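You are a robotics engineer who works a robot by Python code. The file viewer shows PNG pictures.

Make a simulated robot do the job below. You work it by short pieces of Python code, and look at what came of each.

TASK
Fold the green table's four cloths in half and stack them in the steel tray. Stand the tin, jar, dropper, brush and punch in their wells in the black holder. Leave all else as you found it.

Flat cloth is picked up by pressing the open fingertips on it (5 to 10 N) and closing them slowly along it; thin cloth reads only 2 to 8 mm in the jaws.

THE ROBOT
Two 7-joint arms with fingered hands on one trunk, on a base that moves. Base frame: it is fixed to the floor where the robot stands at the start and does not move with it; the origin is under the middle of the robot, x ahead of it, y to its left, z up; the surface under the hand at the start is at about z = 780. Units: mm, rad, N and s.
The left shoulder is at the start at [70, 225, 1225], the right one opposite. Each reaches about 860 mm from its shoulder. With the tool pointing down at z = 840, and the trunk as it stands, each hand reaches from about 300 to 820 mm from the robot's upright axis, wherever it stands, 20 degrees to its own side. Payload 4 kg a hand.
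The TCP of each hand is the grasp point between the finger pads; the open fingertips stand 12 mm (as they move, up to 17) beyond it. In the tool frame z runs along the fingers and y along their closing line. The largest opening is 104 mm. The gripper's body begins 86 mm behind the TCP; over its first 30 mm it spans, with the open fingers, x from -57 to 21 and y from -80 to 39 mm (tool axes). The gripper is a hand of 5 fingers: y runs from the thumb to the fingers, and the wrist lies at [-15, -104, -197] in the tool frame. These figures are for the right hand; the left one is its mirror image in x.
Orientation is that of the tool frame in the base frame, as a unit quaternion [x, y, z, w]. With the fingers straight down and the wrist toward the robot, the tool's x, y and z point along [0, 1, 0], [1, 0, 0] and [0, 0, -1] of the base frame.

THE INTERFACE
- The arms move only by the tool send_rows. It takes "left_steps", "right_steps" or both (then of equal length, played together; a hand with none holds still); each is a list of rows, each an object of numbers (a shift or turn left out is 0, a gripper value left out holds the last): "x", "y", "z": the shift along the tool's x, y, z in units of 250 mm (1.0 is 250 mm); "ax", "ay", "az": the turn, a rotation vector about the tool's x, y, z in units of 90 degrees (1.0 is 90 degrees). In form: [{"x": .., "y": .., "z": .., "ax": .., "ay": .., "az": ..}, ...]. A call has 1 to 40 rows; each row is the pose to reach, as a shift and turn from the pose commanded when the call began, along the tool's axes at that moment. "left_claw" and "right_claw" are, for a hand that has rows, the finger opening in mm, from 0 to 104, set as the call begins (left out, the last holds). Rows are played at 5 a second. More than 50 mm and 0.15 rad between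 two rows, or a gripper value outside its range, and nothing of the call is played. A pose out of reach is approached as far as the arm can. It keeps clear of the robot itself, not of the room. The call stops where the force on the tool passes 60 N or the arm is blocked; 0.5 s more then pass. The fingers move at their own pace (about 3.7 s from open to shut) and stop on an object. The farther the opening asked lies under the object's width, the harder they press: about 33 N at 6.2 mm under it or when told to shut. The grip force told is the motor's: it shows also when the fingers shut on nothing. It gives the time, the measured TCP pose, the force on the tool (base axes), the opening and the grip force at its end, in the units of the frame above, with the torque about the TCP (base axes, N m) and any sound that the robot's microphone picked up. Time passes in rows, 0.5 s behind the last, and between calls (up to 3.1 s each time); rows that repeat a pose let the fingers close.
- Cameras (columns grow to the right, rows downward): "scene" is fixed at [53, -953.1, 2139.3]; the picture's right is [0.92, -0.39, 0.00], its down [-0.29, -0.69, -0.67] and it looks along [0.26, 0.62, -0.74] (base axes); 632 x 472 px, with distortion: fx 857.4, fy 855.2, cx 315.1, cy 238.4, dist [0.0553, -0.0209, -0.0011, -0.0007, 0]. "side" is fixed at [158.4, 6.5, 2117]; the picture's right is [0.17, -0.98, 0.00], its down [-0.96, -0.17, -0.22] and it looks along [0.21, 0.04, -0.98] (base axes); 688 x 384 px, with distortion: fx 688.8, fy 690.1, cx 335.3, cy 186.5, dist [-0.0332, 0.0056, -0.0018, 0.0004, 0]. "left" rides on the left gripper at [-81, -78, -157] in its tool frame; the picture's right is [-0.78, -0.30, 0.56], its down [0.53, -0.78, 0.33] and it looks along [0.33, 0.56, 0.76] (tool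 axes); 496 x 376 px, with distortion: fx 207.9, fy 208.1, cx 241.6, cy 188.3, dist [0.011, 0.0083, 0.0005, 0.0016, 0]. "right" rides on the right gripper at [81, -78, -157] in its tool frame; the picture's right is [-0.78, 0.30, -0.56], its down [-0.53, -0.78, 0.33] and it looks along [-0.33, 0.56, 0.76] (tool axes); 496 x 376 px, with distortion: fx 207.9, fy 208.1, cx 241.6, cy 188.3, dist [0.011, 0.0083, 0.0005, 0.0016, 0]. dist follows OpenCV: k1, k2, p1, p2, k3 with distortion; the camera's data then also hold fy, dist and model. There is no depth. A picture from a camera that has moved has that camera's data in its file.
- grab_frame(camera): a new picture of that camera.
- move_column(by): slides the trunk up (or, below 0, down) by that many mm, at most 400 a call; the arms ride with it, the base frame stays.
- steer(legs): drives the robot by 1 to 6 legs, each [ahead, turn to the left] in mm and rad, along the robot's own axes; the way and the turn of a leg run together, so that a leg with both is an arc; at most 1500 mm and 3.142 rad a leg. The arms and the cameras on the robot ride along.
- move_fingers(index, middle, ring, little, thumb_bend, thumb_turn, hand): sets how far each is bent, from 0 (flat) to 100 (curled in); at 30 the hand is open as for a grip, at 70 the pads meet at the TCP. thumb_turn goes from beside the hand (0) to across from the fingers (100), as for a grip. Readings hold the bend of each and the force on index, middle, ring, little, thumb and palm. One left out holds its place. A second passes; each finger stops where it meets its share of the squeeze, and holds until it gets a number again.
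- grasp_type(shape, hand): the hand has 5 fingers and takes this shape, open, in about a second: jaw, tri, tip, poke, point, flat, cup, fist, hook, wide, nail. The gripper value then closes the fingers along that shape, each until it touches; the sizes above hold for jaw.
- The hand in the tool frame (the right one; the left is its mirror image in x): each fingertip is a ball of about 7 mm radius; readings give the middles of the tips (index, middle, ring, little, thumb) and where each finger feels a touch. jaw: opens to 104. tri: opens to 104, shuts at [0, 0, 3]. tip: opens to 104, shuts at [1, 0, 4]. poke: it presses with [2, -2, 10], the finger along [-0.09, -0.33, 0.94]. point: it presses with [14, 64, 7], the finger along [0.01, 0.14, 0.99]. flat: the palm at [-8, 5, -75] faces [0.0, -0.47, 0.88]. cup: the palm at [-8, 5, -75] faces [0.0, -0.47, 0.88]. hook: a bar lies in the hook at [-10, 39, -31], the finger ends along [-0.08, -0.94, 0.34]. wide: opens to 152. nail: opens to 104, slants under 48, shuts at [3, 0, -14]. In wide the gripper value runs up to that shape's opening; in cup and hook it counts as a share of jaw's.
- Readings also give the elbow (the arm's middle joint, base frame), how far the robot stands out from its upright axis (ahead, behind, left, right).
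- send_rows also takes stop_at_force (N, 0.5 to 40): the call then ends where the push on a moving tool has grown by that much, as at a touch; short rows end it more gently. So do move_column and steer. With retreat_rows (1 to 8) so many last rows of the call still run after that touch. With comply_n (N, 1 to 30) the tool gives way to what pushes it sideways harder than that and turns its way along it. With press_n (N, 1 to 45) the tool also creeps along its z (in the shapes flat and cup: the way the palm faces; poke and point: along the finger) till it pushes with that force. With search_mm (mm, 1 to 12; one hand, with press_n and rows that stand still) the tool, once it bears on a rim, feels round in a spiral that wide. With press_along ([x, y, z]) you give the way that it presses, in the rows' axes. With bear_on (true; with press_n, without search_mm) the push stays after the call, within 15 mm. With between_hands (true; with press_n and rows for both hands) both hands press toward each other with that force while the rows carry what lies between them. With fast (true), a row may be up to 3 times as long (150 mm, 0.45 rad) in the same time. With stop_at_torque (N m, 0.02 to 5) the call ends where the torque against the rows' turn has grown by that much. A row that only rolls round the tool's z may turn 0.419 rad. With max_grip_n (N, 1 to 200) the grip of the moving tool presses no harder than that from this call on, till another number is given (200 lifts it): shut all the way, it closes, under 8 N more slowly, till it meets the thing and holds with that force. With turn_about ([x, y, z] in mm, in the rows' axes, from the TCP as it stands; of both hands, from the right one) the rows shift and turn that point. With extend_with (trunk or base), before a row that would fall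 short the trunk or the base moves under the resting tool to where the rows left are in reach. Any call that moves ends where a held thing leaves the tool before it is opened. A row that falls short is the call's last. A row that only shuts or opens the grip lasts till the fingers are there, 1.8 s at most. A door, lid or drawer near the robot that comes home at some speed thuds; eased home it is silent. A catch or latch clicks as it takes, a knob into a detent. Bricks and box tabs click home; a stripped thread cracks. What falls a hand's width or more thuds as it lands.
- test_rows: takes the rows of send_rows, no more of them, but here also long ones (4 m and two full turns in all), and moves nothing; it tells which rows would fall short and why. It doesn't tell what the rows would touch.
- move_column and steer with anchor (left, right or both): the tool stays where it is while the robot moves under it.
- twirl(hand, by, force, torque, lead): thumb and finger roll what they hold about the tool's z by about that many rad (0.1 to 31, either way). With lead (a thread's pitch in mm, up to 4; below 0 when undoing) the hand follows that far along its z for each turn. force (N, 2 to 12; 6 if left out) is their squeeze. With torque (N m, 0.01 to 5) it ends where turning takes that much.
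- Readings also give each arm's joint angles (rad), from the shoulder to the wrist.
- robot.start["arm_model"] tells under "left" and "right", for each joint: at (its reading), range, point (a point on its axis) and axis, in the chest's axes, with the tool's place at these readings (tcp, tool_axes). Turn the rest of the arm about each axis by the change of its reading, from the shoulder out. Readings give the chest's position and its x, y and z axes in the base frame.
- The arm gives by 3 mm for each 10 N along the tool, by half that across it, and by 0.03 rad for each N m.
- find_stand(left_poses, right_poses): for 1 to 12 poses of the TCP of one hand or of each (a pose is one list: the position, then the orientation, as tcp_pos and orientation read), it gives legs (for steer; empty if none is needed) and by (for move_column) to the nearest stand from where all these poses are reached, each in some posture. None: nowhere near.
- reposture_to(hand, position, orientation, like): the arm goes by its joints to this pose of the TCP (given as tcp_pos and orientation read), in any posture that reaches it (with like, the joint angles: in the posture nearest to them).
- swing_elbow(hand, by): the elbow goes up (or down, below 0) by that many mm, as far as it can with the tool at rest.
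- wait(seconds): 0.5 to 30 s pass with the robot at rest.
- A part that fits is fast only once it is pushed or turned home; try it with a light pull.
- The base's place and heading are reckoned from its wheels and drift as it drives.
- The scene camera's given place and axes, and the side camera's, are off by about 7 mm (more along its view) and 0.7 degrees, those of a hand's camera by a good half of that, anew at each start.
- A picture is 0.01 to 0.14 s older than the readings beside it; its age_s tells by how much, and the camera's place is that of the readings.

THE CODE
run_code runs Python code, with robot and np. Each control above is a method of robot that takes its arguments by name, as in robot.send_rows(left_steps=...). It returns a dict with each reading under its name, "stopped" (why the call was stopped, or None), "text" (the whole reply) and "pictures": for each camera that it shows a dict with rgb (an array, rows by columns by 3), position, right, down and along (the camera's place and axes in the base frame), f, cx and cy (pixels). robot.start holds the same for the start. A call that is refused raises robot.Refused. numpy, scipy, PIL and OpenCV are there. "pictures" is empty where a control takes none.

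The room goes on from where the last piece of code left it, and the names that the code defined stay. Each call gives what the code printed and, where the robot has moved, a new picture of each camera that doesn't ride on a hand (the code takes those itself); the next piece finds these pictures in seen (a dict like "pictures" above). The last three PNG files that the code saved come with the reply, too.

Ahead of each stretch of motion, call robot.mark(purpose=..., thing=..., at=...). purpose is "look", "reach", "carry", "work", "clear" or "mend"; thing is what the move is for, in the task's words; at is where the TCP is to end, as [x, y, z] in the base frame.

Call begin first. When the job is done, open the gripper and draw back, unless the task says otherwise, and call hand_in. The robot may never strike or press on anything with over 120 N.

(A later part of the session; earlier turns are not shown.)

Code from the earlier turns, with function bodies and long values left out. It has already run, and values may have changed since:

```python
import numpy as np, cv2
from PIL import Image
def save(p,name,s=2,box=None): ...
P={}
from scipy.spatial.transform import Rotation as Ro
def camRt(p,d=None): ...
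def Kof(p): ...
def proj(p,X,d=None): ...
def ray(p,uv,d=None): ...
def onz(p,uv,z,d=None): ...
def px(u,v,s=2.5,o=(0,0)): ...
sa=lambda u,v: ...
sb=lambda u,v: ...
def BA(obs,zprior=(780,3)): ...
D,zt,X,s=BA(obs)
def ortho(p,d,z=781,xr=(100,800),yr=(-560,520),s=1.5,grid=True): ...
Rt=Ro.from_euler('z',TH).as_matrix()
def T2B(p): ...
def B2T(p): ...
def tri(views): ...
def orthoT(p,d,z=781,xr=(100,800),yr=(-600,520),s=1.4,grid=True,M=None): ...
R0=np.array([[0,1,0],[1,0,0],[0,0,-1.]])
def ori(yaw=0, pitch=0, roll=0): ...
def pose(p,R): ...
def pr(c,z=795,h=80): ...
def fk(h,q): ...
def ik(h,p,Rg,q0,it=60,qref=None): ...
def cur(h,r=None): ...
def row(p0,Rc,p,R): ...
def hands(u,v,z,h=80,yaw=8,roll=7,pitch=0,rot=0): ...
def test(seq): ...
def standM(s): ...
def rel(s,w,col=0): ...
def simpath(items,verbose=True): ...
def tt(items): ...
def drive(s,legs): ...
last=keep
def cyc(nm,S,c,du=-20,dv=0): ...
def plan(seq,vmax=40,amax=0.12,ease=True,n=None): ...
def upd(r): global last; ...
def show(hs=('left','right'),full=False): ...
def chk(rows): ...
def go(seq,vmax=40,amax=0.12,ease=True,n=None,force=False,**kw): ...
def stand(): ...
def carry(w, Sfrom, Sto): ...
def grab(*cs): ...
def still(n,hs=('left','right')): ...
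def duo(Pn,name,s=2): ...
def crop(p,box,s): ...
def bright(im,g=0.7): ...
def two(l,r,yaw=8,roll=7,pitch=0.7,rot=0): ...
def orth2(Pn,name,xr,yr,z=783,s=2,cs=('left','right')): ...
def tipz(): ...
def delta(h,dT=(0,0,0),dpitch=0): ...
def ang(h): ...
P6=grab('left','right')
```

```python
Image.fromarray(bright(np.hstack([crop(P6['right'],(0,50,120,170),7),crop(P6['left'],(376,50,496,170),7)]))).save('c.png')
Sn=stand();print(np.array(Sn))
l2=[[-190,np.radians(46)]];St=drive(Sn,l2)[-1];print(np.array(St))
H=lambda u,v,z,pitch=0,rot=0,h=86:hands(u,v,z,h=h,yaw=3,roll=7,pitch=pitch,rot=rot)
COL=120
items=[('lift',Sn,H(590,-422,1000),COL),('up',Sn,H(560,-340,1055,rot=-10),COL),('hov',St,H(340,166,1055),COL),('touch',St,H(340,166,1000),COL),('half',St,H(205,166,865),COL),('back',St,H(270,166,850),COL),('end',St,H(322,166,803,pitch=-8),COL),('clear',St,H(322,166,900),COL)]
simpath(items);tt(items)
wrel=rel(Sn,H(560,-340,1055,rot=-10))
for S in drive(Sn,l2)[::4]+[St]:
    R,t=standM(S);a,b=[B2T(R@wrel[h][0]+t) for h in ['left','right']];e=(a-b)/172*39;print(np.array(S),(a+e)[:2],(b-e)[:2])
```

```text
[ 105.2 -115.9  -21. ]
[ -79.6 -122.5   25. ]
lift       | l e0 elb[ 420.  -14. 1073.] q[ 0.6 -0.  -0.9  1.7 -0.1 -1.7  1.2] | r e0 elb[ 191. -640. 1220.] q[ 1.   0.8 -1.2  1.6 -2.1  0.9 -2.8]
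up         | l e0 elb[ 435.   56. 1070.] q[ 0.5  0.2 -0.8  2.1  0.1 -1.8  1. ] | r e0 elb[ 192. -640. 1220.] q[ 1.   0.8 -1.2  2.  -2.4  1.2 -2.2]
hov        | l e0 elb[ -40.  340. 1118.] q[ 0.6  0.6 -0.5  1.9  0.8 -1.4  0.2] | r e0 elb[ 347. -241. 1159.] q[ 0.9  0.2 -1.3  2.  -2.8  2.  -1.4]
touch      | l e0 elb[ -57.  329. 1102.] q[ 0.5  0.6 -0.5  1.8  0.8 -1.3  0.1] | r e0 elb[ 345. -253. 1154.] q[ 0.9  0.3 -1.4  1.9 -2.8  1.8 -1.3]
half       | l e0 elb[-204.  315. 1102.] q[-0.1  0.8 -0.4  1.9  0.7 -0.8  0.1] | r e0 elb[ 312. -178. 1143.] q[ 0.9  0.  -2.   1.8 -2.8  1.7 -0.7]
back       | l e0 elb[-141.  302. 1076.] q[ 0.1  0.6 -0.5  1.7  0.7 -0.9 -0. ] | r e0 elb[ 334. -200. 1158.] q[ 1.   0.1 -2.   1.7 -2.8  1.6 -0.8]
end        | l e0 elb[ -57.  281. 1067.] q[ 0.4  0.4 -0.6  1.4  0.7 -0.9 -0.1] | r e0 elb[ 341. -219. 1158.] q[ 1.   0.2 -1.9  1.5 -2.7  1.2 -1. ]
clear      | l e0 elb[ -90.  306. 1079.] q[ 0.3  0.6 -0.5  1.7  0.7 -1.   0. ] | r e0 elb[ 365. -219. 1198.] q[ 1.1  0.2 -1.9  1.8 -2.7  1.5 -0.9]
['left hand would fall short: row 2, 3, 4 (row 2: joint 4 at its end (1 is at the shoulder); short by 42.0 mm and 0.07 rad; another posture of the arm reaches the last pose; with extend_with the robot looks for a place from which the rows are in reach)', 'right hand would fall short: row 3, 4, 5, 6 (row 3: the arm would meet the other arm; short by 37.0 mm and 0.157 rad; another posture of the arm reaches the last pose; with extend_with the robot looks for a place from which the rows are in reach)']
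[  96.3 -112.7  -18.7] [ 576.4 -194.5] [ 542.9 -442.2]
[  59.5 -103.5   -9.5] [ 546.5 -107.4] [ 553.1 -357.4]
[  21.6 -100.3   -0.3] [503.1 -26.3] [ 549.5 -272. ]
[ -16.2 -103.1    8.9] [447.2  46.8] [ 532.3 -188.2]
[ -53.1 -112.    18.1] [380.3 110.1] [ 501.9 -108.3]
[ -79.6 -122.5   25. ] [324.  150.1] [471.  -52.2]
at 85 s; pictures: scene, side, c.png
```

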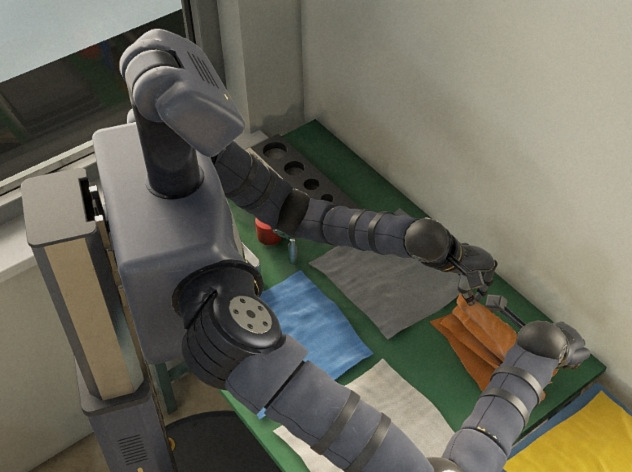

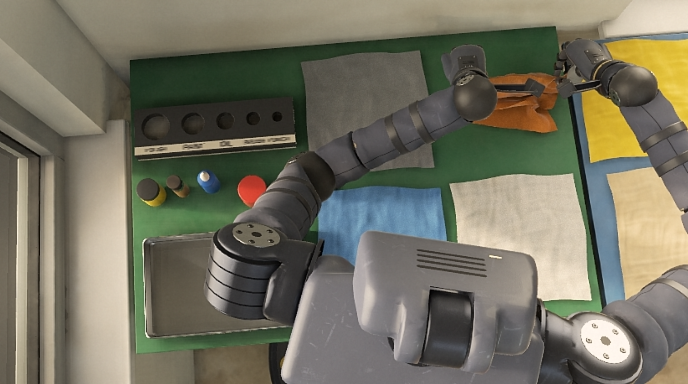

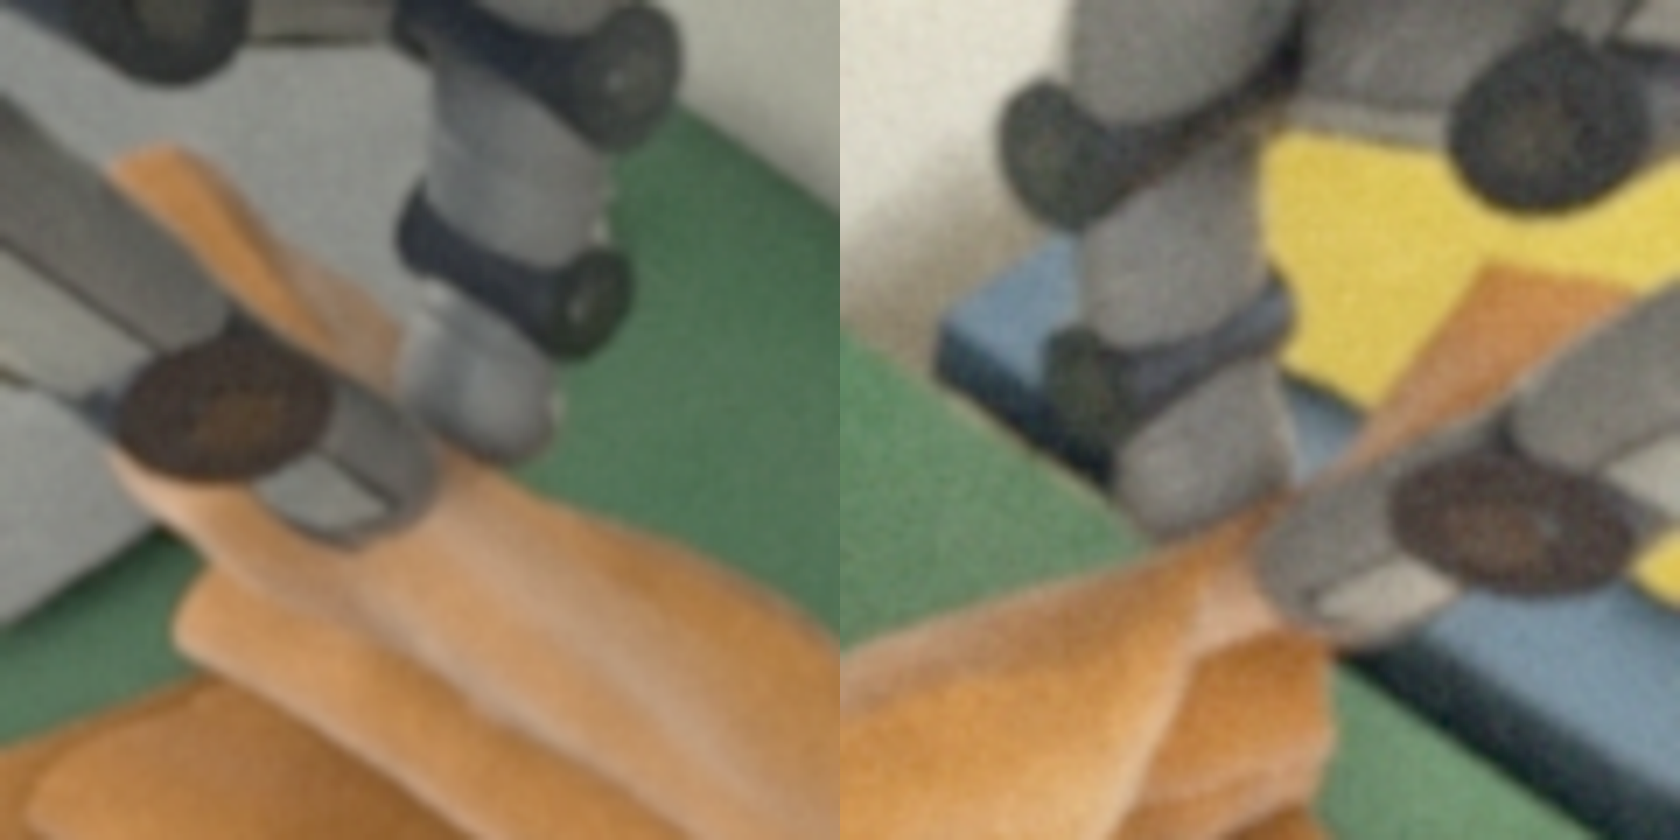

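```python
def tt(items):
    Sn=stand();c0=last['chest position'][2]-1224.5
    seq=[{h:(p-[0,0,c-c0],R) for h,(p,R) in carry(w,Sn,s).items()} for _,s,w,c in items]
    r=test(seq);print([l[:260] for l in r['text'].split('\n') if 'fingertips' not in l])
def sweep(w,Sn,legs,ext=39):
    wrel=rel(Sn,w);Ss=drive(Sn,legs)
    for S in Ss[::4]+[Ss[-1]]:
        R,t=standM(S);a,b=[B2T(R@wrel[h][0]+t) for h in ['left','right']];e=(a-b)/np.linalg.norm(a-b)*ext;print(np.array(S),(a+e)[:2],(b-e)[:2])
COL=190
St=drive(Sn,l2)[-1]
up=H(545,-400,1095,rot=-15)
items=[('lift',Sn,H(604,-422,1068),COL),('up',Sn,up,COL),('hov0',St,H(350,60,1095,rot=10),COL),('hov',St,H(340,166,1060),COL),('touch',St,H(340,166,1000),COL),('half',St,H(205,166,865),COL),('back',St,H(270,166,850),COL),('end',St,H(322,166,803,pitch=-8),COL),('clear',St,H(322,166,900),COL)]
simpath(items);tt(items);sweep(up,Sn,l2)
```

```text
lift       | l e0 elb[ 426.  -14. 1146.] q[ 0.6  0.  -0.8  1.6 -0.1 -1.7  1.2] | r e0 elb[ 203. -634. 1288.] q[ 1.   0.8 -1.2  1.6 -2.1  0.9 -2.8]
up         | l e0 elb[ 431.   21. 1141.] q[ 0.6  0.1 -0.9  1.9  0.  -1.7  1. ] | r e0 elb[ 144. -655. 1295.] q[ 0.9  1.  -1.1  2.  -2.4  1.1 -2.2]
hov0       | l e0 elb[ -24.  295. 1154.] q[ 0.5  0.4 -0.7  2.1  0.5 -1.5  0.6] | r e0 elb[ 340. -384. 1231.] q[ 0.8  0.7 -1.2  2.3 -2.8  1.7 -1.6]
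hov        | l e0 elb[ -61.  342. 1184.] q[ 0.5  0.6 -0.6  1.8  0.8 -1.2  0.2] | r e0 elb[ 346. -254. 1225.] q[ 0.9  0.3 -1.4  1.9 -2.8  1.8 -1.3]
touch      | l e0 elb[ -70.  328. 1169.] q[ 0.4  0.6 -0.6  1.7  0.8 -1.   0.1] | r e0 elb[ 350. -252. 1230.] q[ 1.   0.3 -1.6  1.8 -2.8  1.6 -1.2]
half       | l e0 elb[-188.  316. 1167.] q[ 0.   0.8 -0.6  1.7  0.7 -0.6  0. ] | r e0 elb[ 294. -162. 1203.] q[ 0.9 -0.  -2.1  1.5 -2.8  1.5 -0.6]
back       | l e0 elb[-126.  302. 1145.] q[ 0.2  0.6 -0.7  1.5  0.8 -0.6 -0. ] | r e0 elb[ 315. -178. 1216.] q[ 1.   0.  -2.1  1.4 -2.8  1.4 -0.7]
end        | l e0 elb[ -35.  274. 1138.] q[ 0.4  0.4 -0.8  1.1  0.8 -0.7 -0.2] | r e0 elb[ 317. -188. 1212.] q[ 0.9  0.1 -2.1  1.2 -2.7  1.  -0.9]
clear      | l e0 elb[ -86.  307. 1150.] q[ 0.3  0.6 -0.7  1.5  0.8 -0.8  0. ] | r e0 elb[ 351. -194. 1257.] q[ 1.1  0.1 -2.1  1.6 -2.7  1.4 -0.8]
['every row is in reach']
[  96.3 -112.7  -18.7] [ 574.6 -257. ] [ 519.6 -500.8]
[  59.5 -103.5   -9.5] [ 554.7 -169.4] [ 539.4 -418.9]
[  21.6 -100.3   -0.3] [521.  -86.2] [ 545.9 -334.9]
[ -16.2 -103.1    8.9] [474.5  -9.4] [ 538.8 -251. ]
[ -53.1 -112.    18.1] [416.3  59. ] [ 518.4 -169.2]
[ -79.6 -122.5   25. ] [365.9 103.6] [ 494.6 -110.7]
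at 85 s; pictures: scene, side
```

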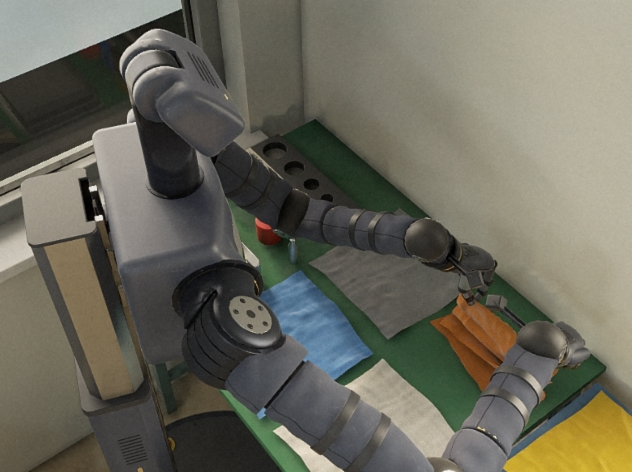

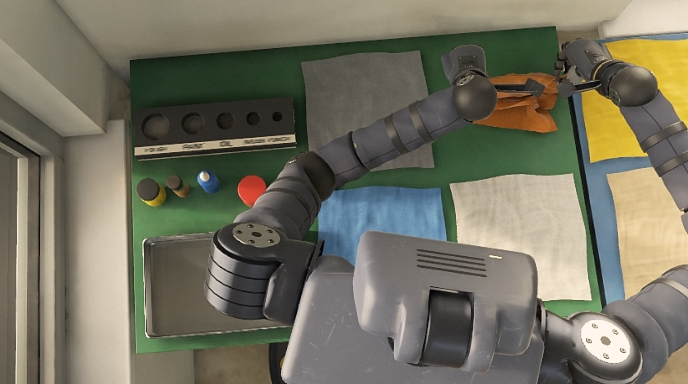

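```python
for uv in [(0,215),(0,250),(0,280)]:
    print(uv,B2T(onz(P['scene'],uv,781,D['scene'])))
robot.mark(purpose='carry',thing='orange cloth',at=[float(a) for a in H(340,166,1005)['right'][0]])
go([H(545,-400,908,rot=-15)],vmax=20,left_claw=0,right_claw=0,max_grip_n=10)
r=upd(robot.move_column(by=190));show(full=True)
P6=grab('left','right','scene','side');duo(P6,'a.png');save(P6['scene'],'b.png',4,(330,180,632,440))
```

```text
(0, 215) [ 17.8 505.4 781. ]
(0, 250) [-23.7 410.4 781. ]
(0, 280) [-56.9 334.2 781. ]
t 86.6 stopped None base [131.7, -84.6, -0.103] chest z 1224.2 []
  left T [ 566.8 -317.2  908. ] F [2.0, -0.3, -0.2] gap 3.3 grip 10.2 ff [0.1, 0.0, 0.0, 0.0, 0.0, 0.0] elb [430.  22. 953.] q [0.57, 0.11, -0.86, 1.88, 0.05, -1.69, 0.98]
  right T [ 522.7 -482.7  908.1] F [1.5, 0.5, -0.5] gap 8.6 grip 4.7 ff [0.0, 0.0, 0.0, 0.0, 0.0, 0.0] elb [ 145. -657. 1107.] q [0.89, 0.99, -1.14, 2.02, -2.38, 1.07, -2.2]
t 89.5 stopped None base [131.7, -84.6, -0.103] chest z 1414.1 []
  left T [ 567.6 -317.6 1097.1] F [1.3, -0.5, 0.5] gap 3.3 grip 9.9 ff [0.0, 0.1, 0.1, 0.1, 0.1, 0.1] elb [ 433.   22. 1144.] q [0.57, 0.11, -0.86, 1.88, 0.06, -1.68, 0.99]
    tips [[-0.9, 5.8, 3.2], [8.1, -2.7, -59.4], [25.4, -4.0, -65.6], [36.4, -4.5, -70.1], [-0.3, -8.9, 3.1]]
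  right T [ 523.2 -483.4 1097.3] F [-0.3, -0.5, -1.1] gap 8.6 grip 4.5 ff [0.0, 0.1, 0.1, 0.1, 0.1, 0.0] elb [ 145. -657. 1296.] q [0.88, 0.98, -1.13, 2.01, -2.38, 1.07, -2.2]
    tips [[1.4, 7.3, 2.9], [-9.3, -3.4, -55.4], [-24.4, -5.0, -62.3], [-37.0, -6.7, -68.0], [-0.3, -7.7, 1.9]]
at 90 s; pictures: scene, side, a.png, b.png
```

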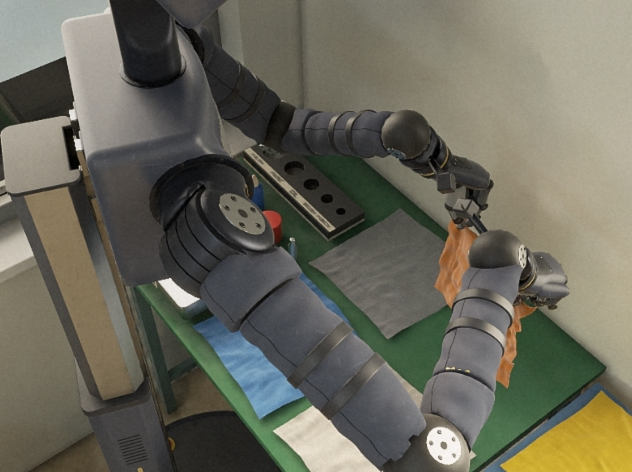

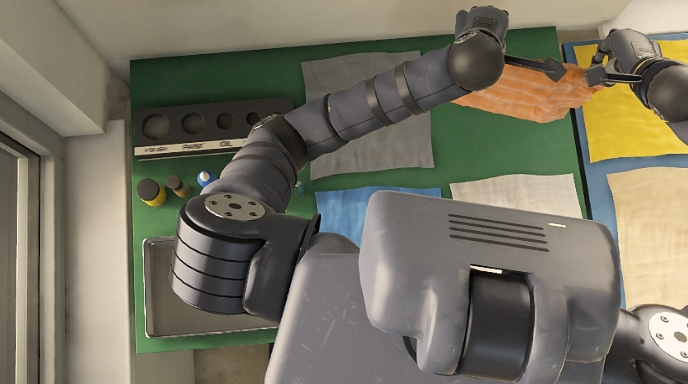

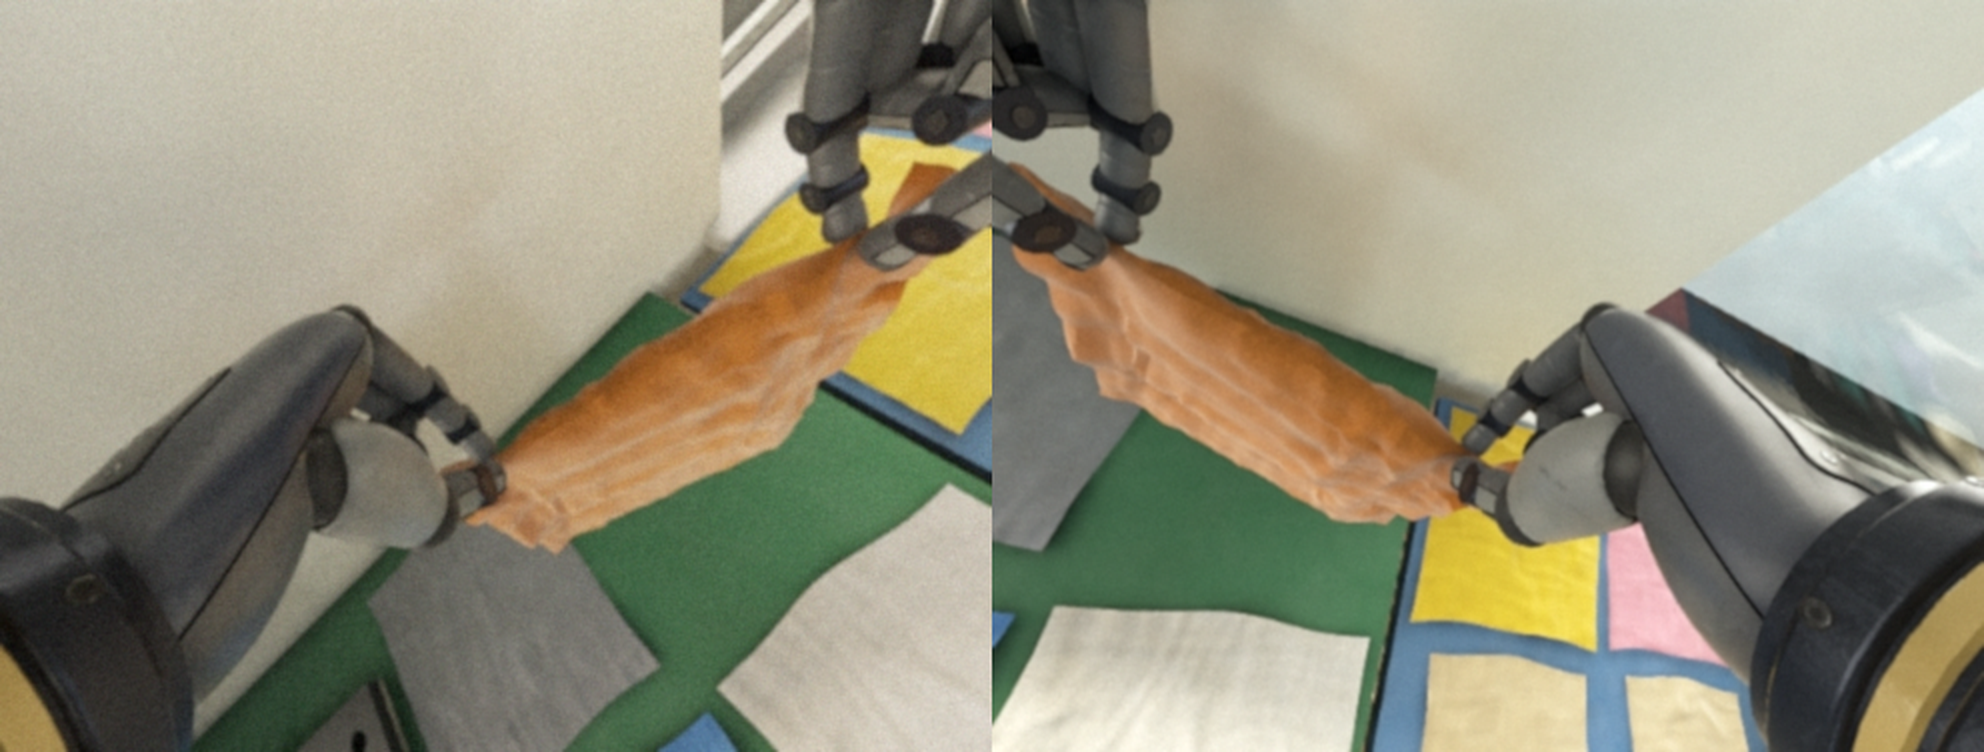

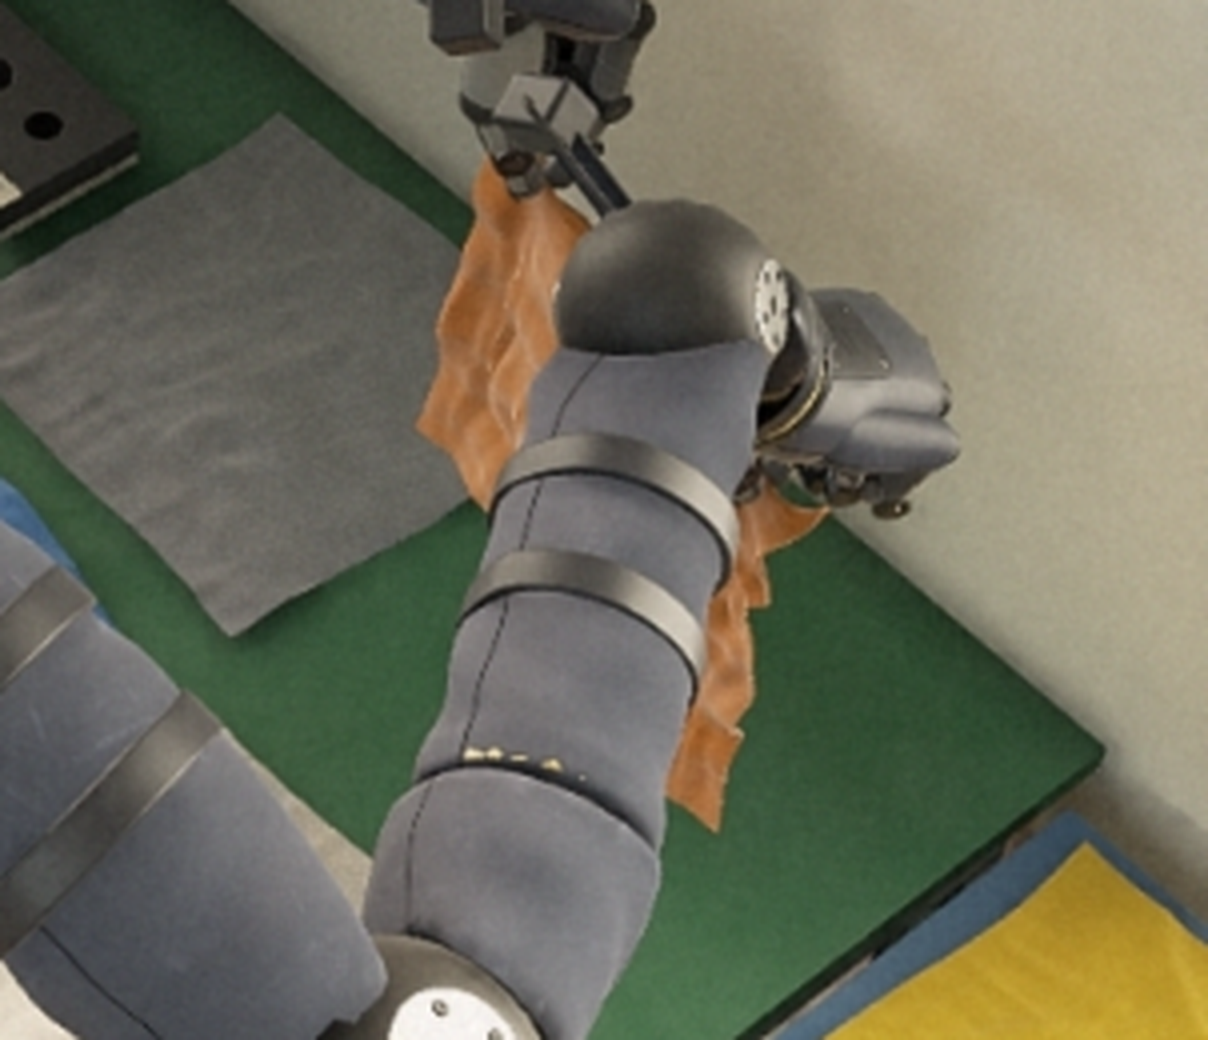

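```python
sc=lambda u,v:px(u,v,4,(330,180))
x,e=tri([(P6['scene'],sc(416,425),D['scene']),(P6['left'],px(558,553,2),D['left']),(P6['right'],px(1103-992,397,2),D['right'])]);print('BL',B2T(x),e)
x,e=tri([(P6['scene'],sc(720,830),D['scene']),(P6['right'],px(1388-992,522,2),D['right'])]);print('BR',B2T(x),e)
l2=[[-30,float(np.radians(25))],[-165,float(np.radians(22))]];Sn=stand();print(np.array(drive(Sn,l2)[-1]))
sweep({h:cur(h) for h in ['left','right']},Sn,l2)
```

```text
BL [ 567.4 -271.2  883.8] [[1.0, 0.3], [0.4, 1.2], [-0.4, -0.7]]
BR [ 523.2 -506.3  876.3] [[-0.6, 0.1], [0.4, -0.4]]
[ -82.6 -154.1   26. ]
[ 103.8 -115.4  -19.7] [ 579.7 -269. ] [ 520.5 -511.6]
[  98.1 -113.6  -14.7] [ 585.6 -225.2] [ 547.7 -472. ]
[  92.2 -112.3   -9.7] [ 587.6 -181. ] [ 571.3 -430.2]
[  86.3 -111.6   -4.7] [ 585.8 -136.8] [ 591.3 -386.5]
[  80.3 -111.4    0.3] [580.1 -93. ] [ 607.3 -341.2]
[  67.6 -112.2    5.1] [564.  -51.6] [ 612.1 -296.6]
[  34.8 -116.4    9.5] [525.2 -17.9] [ 592.  -258.5]
[   2.5 -123.1   13.9] [483.9  12.7] [ 568.9 -222.1]
[ -29.2 -132.3   18.3] [440.3  40. ] [ 543.2 -187.5]
[ -60.1 -143.9   22.7] [394.8  64. ] [ 514.8 -155. ]
[ -82.6 -154.1   26. ] [359.6  79.6] [ 492.  -132.1]
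at 90 s; pictures: none, as the robot has not moved
```

```python
r=upd(robot.steer(legs=l2));show();print(np.array(stand()))
go([H(345,70,1095,rot=6),H(335,160,1070)],vmax=25)
P7=grab('left','right','scene','side');duo(P7,'a.png');orth2(P7,'b.png',(140,660),(-60,380),z=818,s=2)
```

```text
t 93.9 stopped None base [-38.7, -178.6, 0.735] chest z 1414.1 []
  left T [ 375.2   49.8 1098.3] F [0.0, 0.0, 0.2] gap 3.3 grip 10.2 ff [0.0, 0.1, 0.1, 0.0, 0.0, 0.0] elb [  35.  178. 1145.] q [0.58, 0.11, -0.86, 1.88, 0.05, -1.69, 0.98]
  right T [ 467.3  -94.6 1098.4] F [0.1, 0.2, -0.7] gap 8.6 grip 4.4 ff [0.1, 0.1, 0.0, 0.1, 0.1, 0.1] elb [ 342. -492. 1296.] q [0.89, 0.98, -1.13, 2.02, -2.38, 1.07, -2.2]
[ -83.7 -162.4   27.1]
t 97.6 stopped None base [-38.6, -178.6, 0.735] chest z 1413.2 []
  left T [ 335.6  246.3 1070.3] F [0.8, -1.0, 0.5] gap 3.3 grip 10.3 ff [0.1, 0.0, 0.0, 0.0, 0.1, 0.0] elb [ -69.  316. 1196.] q [0.57, 0.65, -0.61, 1.74, 0.91, -1.18, 0.12]
  right T [ 335.3   73.1 1070.1] F [0.2, 0.5, 0.0] gap 8.6 grip 4.3 ff [0.0, 0.0, 0.0, 0.0, 0.0, 0.0] elb [ 375. -248. 1286.] q [1.17, 0.25, -1.64, 1.86, -2.62, 1.72, -1.09]
at 98 s; pictures: scene, side, a.png, b.png
```

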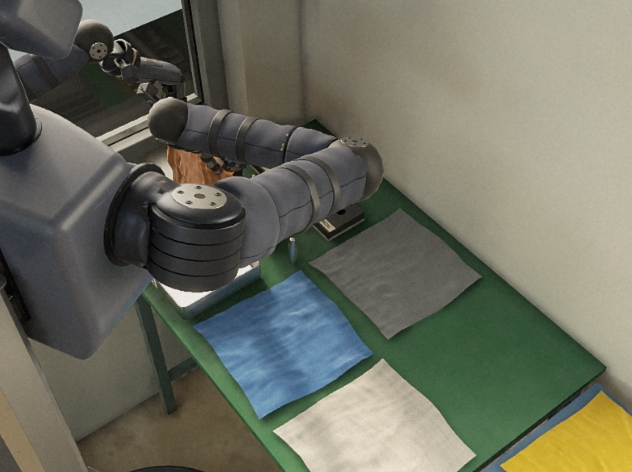

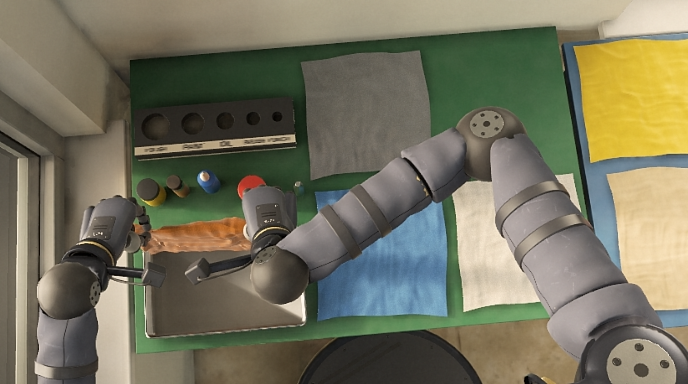

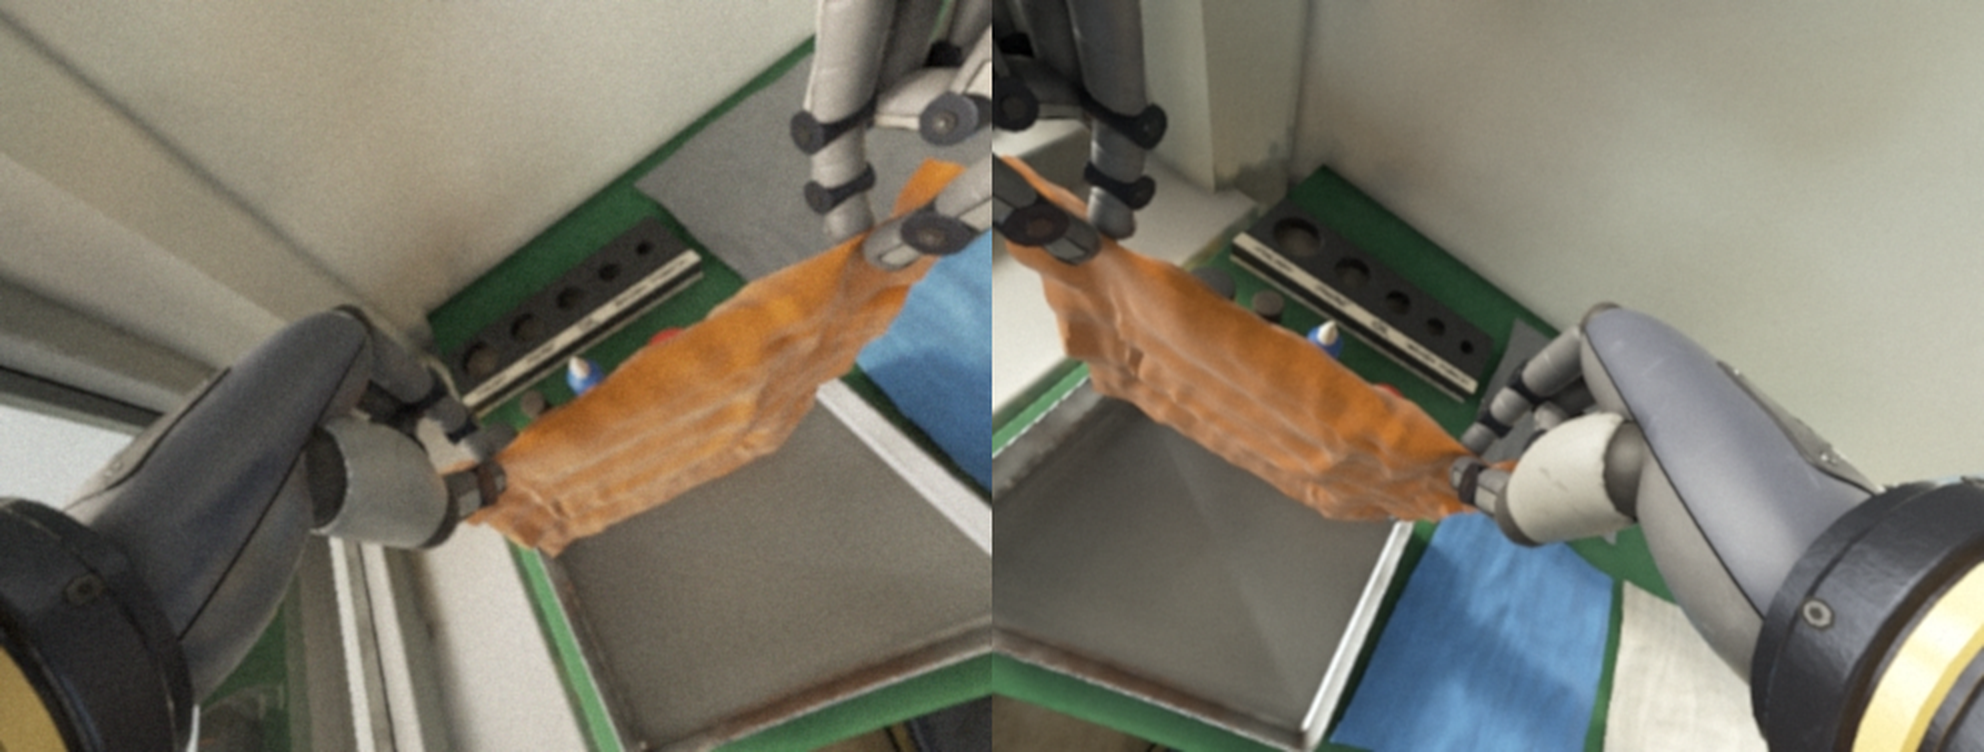

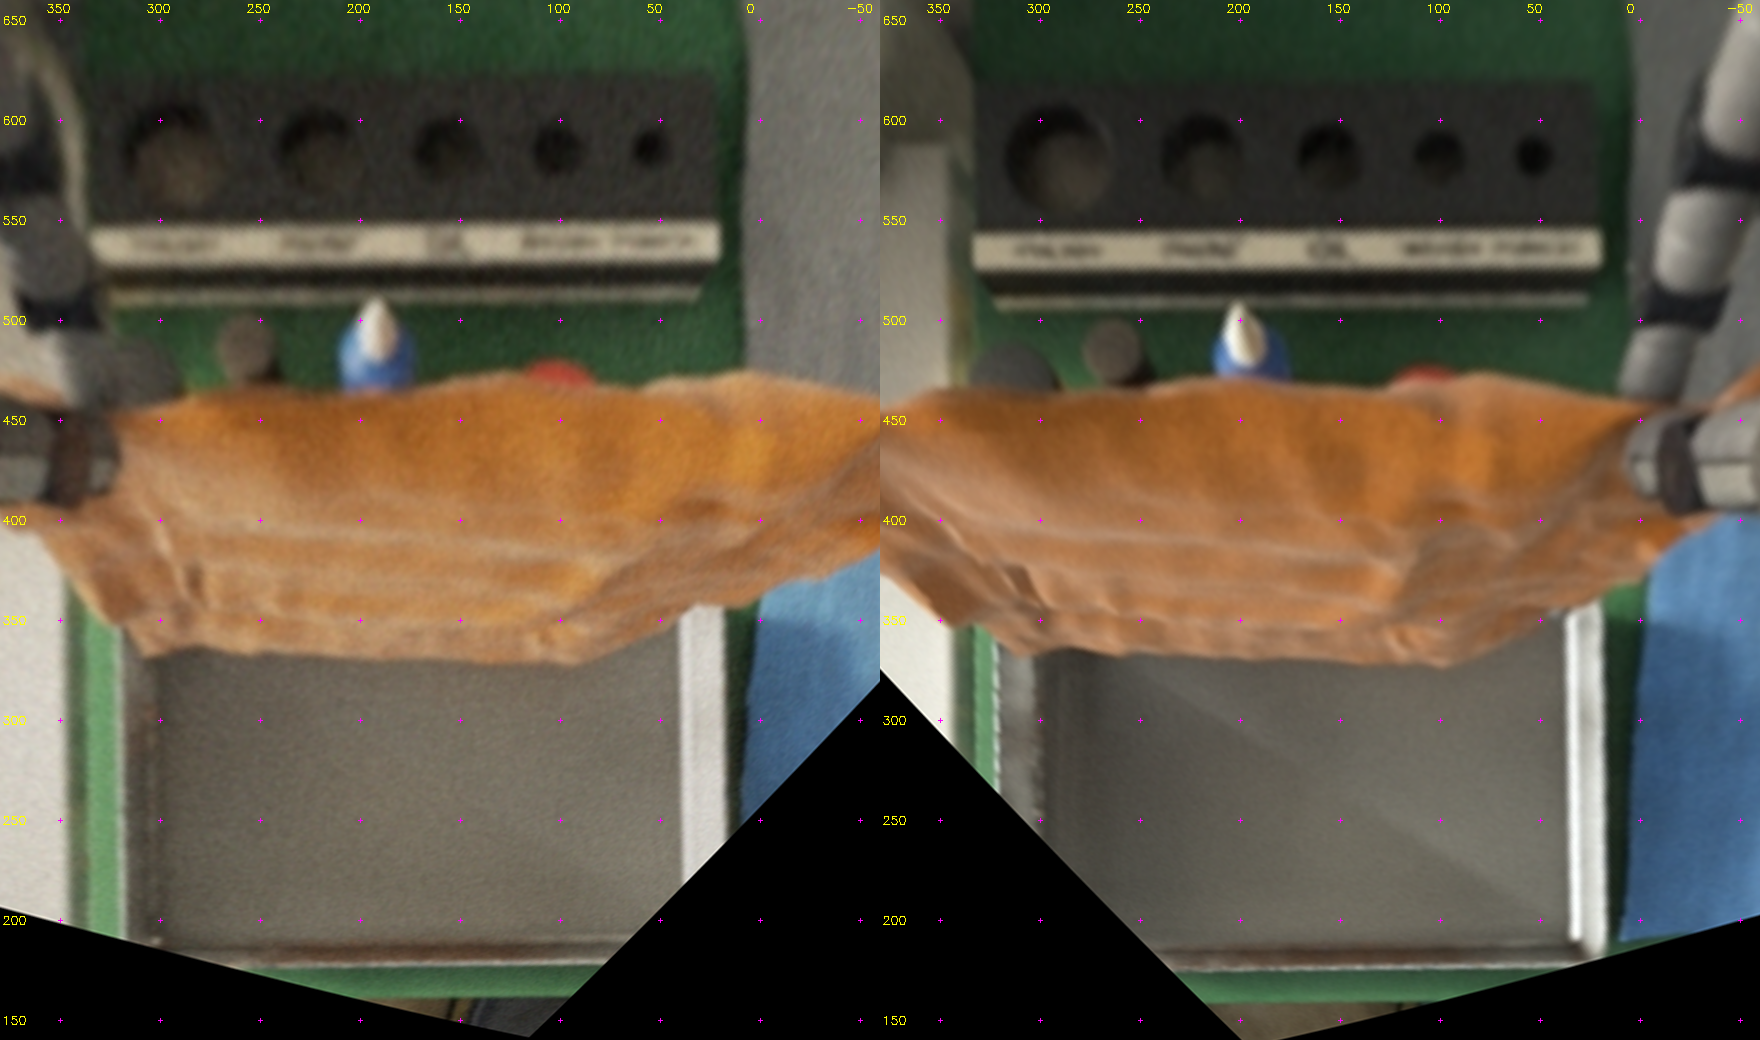

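```python
robot.mark(purpose='work',thing='orange cloth',at=[float(a) for a in H(318,158,803)['right'][0]])
go([H(345,158,1020),H(342,158,1001),H(315,158,986),H(270,158,944),H(205,158,876)],vmax=16)
P7=grab('left','right','scene','side');duo(P7,'a.png');orth2(P7,'b.png',(140,460),(-20,360),z=785,s=2.3)
```

```text
t 102.8 stopped None base [-38.6, -178.5, 0.735] chest z 1414.2 []
  left T [203.7 244.6 875.9] F [0.9, 0.3, 0.2] gap 3.3 grip 9.9 ff [0.0, 0.1, 0.0, 0.1, 0.1, 0.0] elb [-190.  289. 1173.] q [0.1, 0.78, -0.64, 1.64, 0.88, -0.64, -0.08]
  right T [204.7  71.9 875.6] F [0.1, 0.9, -0.6] gap 8.6 grip 4.3 ff [0.1, 0.1, 0.0, 0.1, 0.0, 0.1] elb [ 286. -190. 1195.] q [0.87, -0.04, -2.03, 1.5, -2.85, 1.58, -0.72]
at 103 s; pictures: scene, side, a.png, b.png
```

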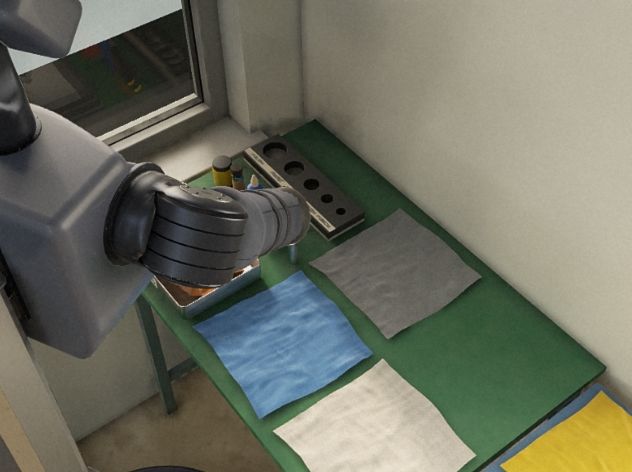

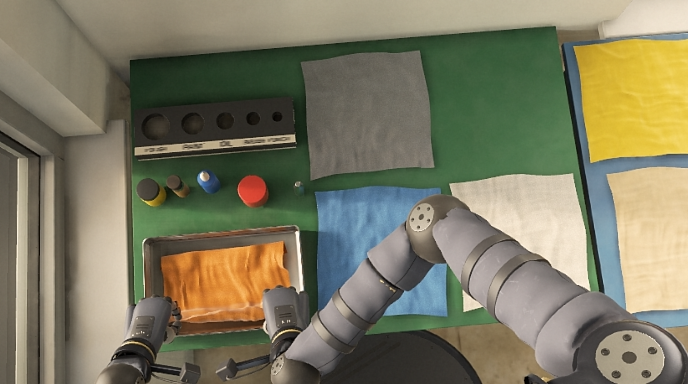

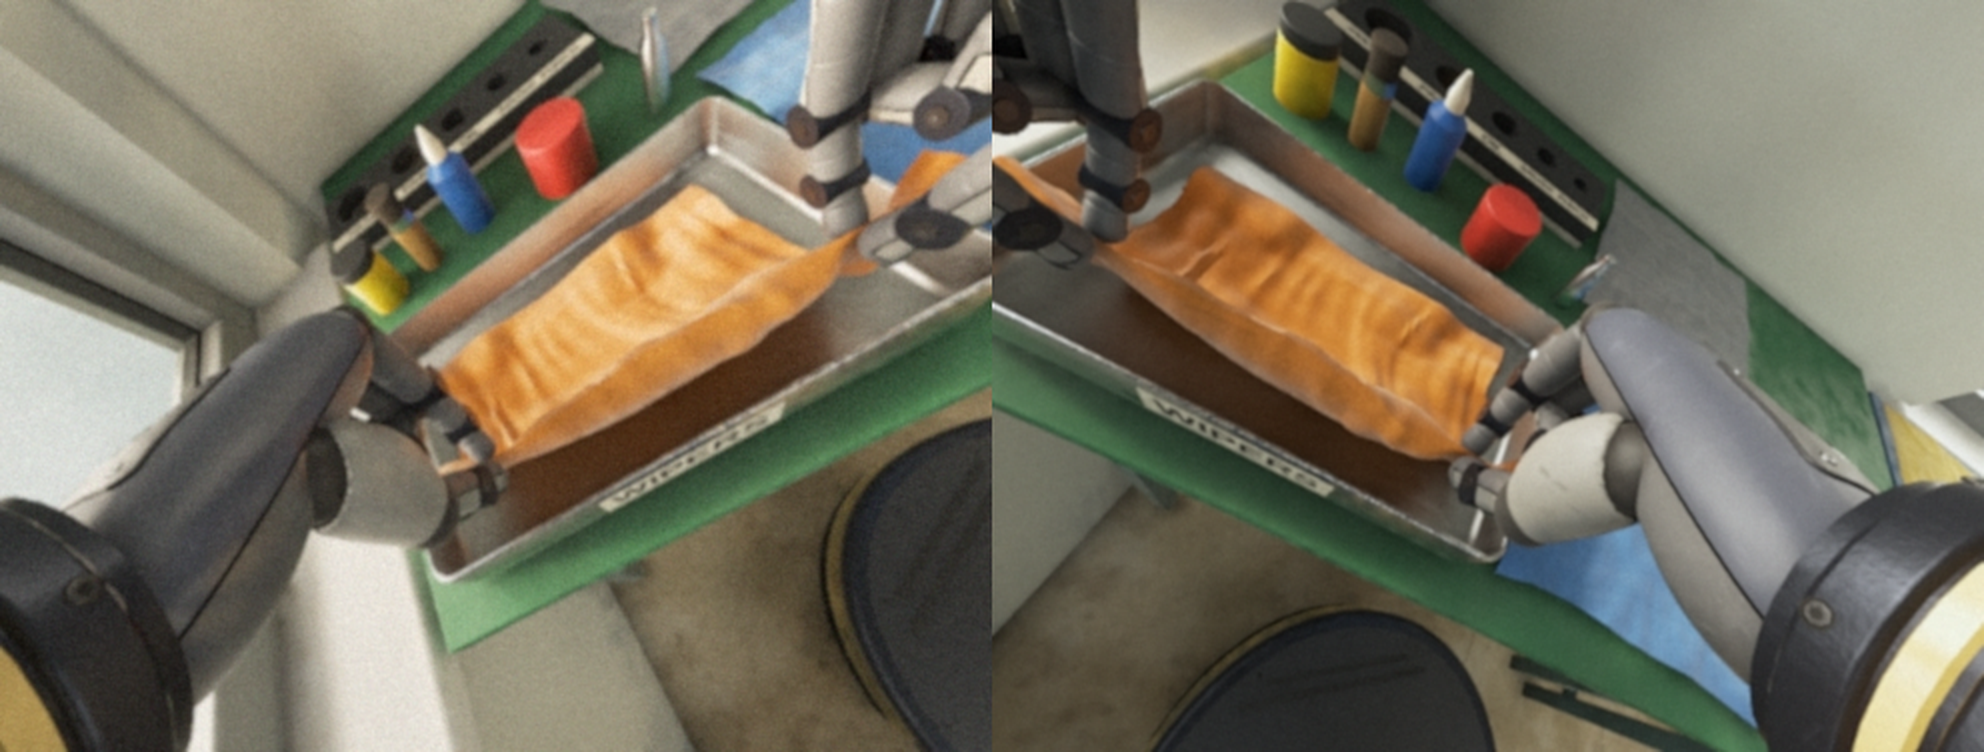

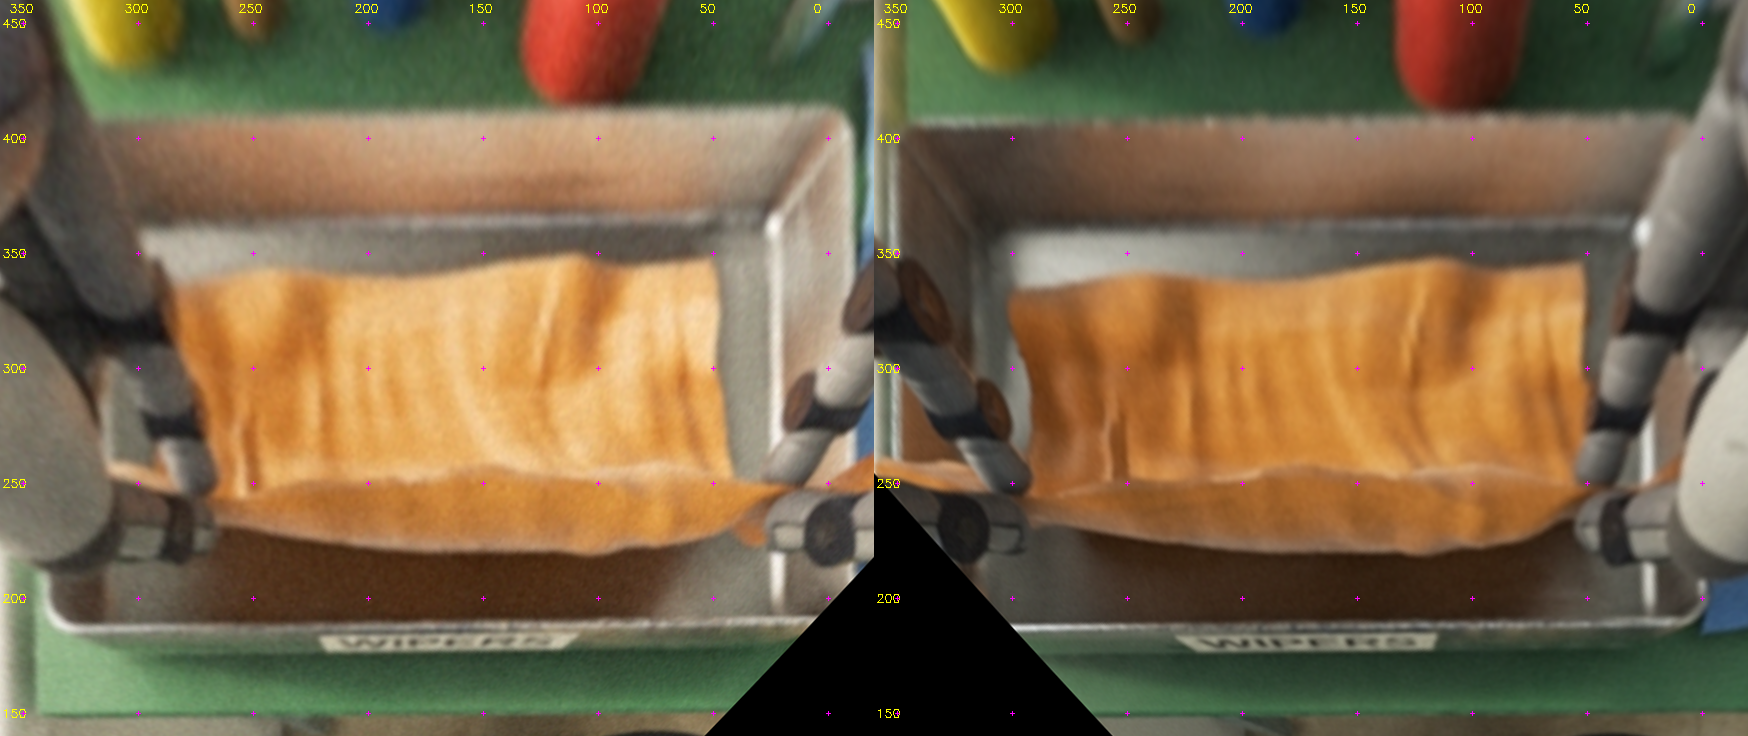

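```python
go([H(198,160,858),H(215,163,858,pitch=-3),H(262,168,858,pitch=-10),H(300,172,830,pitch=-17,rot=2),H(318,172,805,pitch=-20,rot=2)],vmax=14)
P7=grab('left','right','scene','side');duo(P7,'a.png');orth2(P7,'b.png',(140,460),(-20,360),z=786,s=2.3)
```

```text
t 106.8 stopped None base [-38.6, -178.5, 0.735] chest z 1414.7 []
  left T [315.1 257.9 806.2] F [1.3, 0.8, 0.6] gap 3.3 grip 10.3 ff [0.0, 0.0, 0.0, 0.0, 0.0, 0.1] elb [  11.  234. 1161.] q [0.61, 0.29, -0.78, 0.77, 0.87, -0.89, -0.24]
  right T [320.5  86.8 805.6] F [-1.5, 1.2, 1.0] gap 8.2 grip 6.8 ff [0.0, 3.2, 0.0, 0.0, 0.0, 0.1] elb [ 305. -207. 1204.] q [0.9, 0.04, -1.88, 1.0, -2.44, 0.93, -1.25]
at 107 s; pictures: scene, side, a.png, b.png
```

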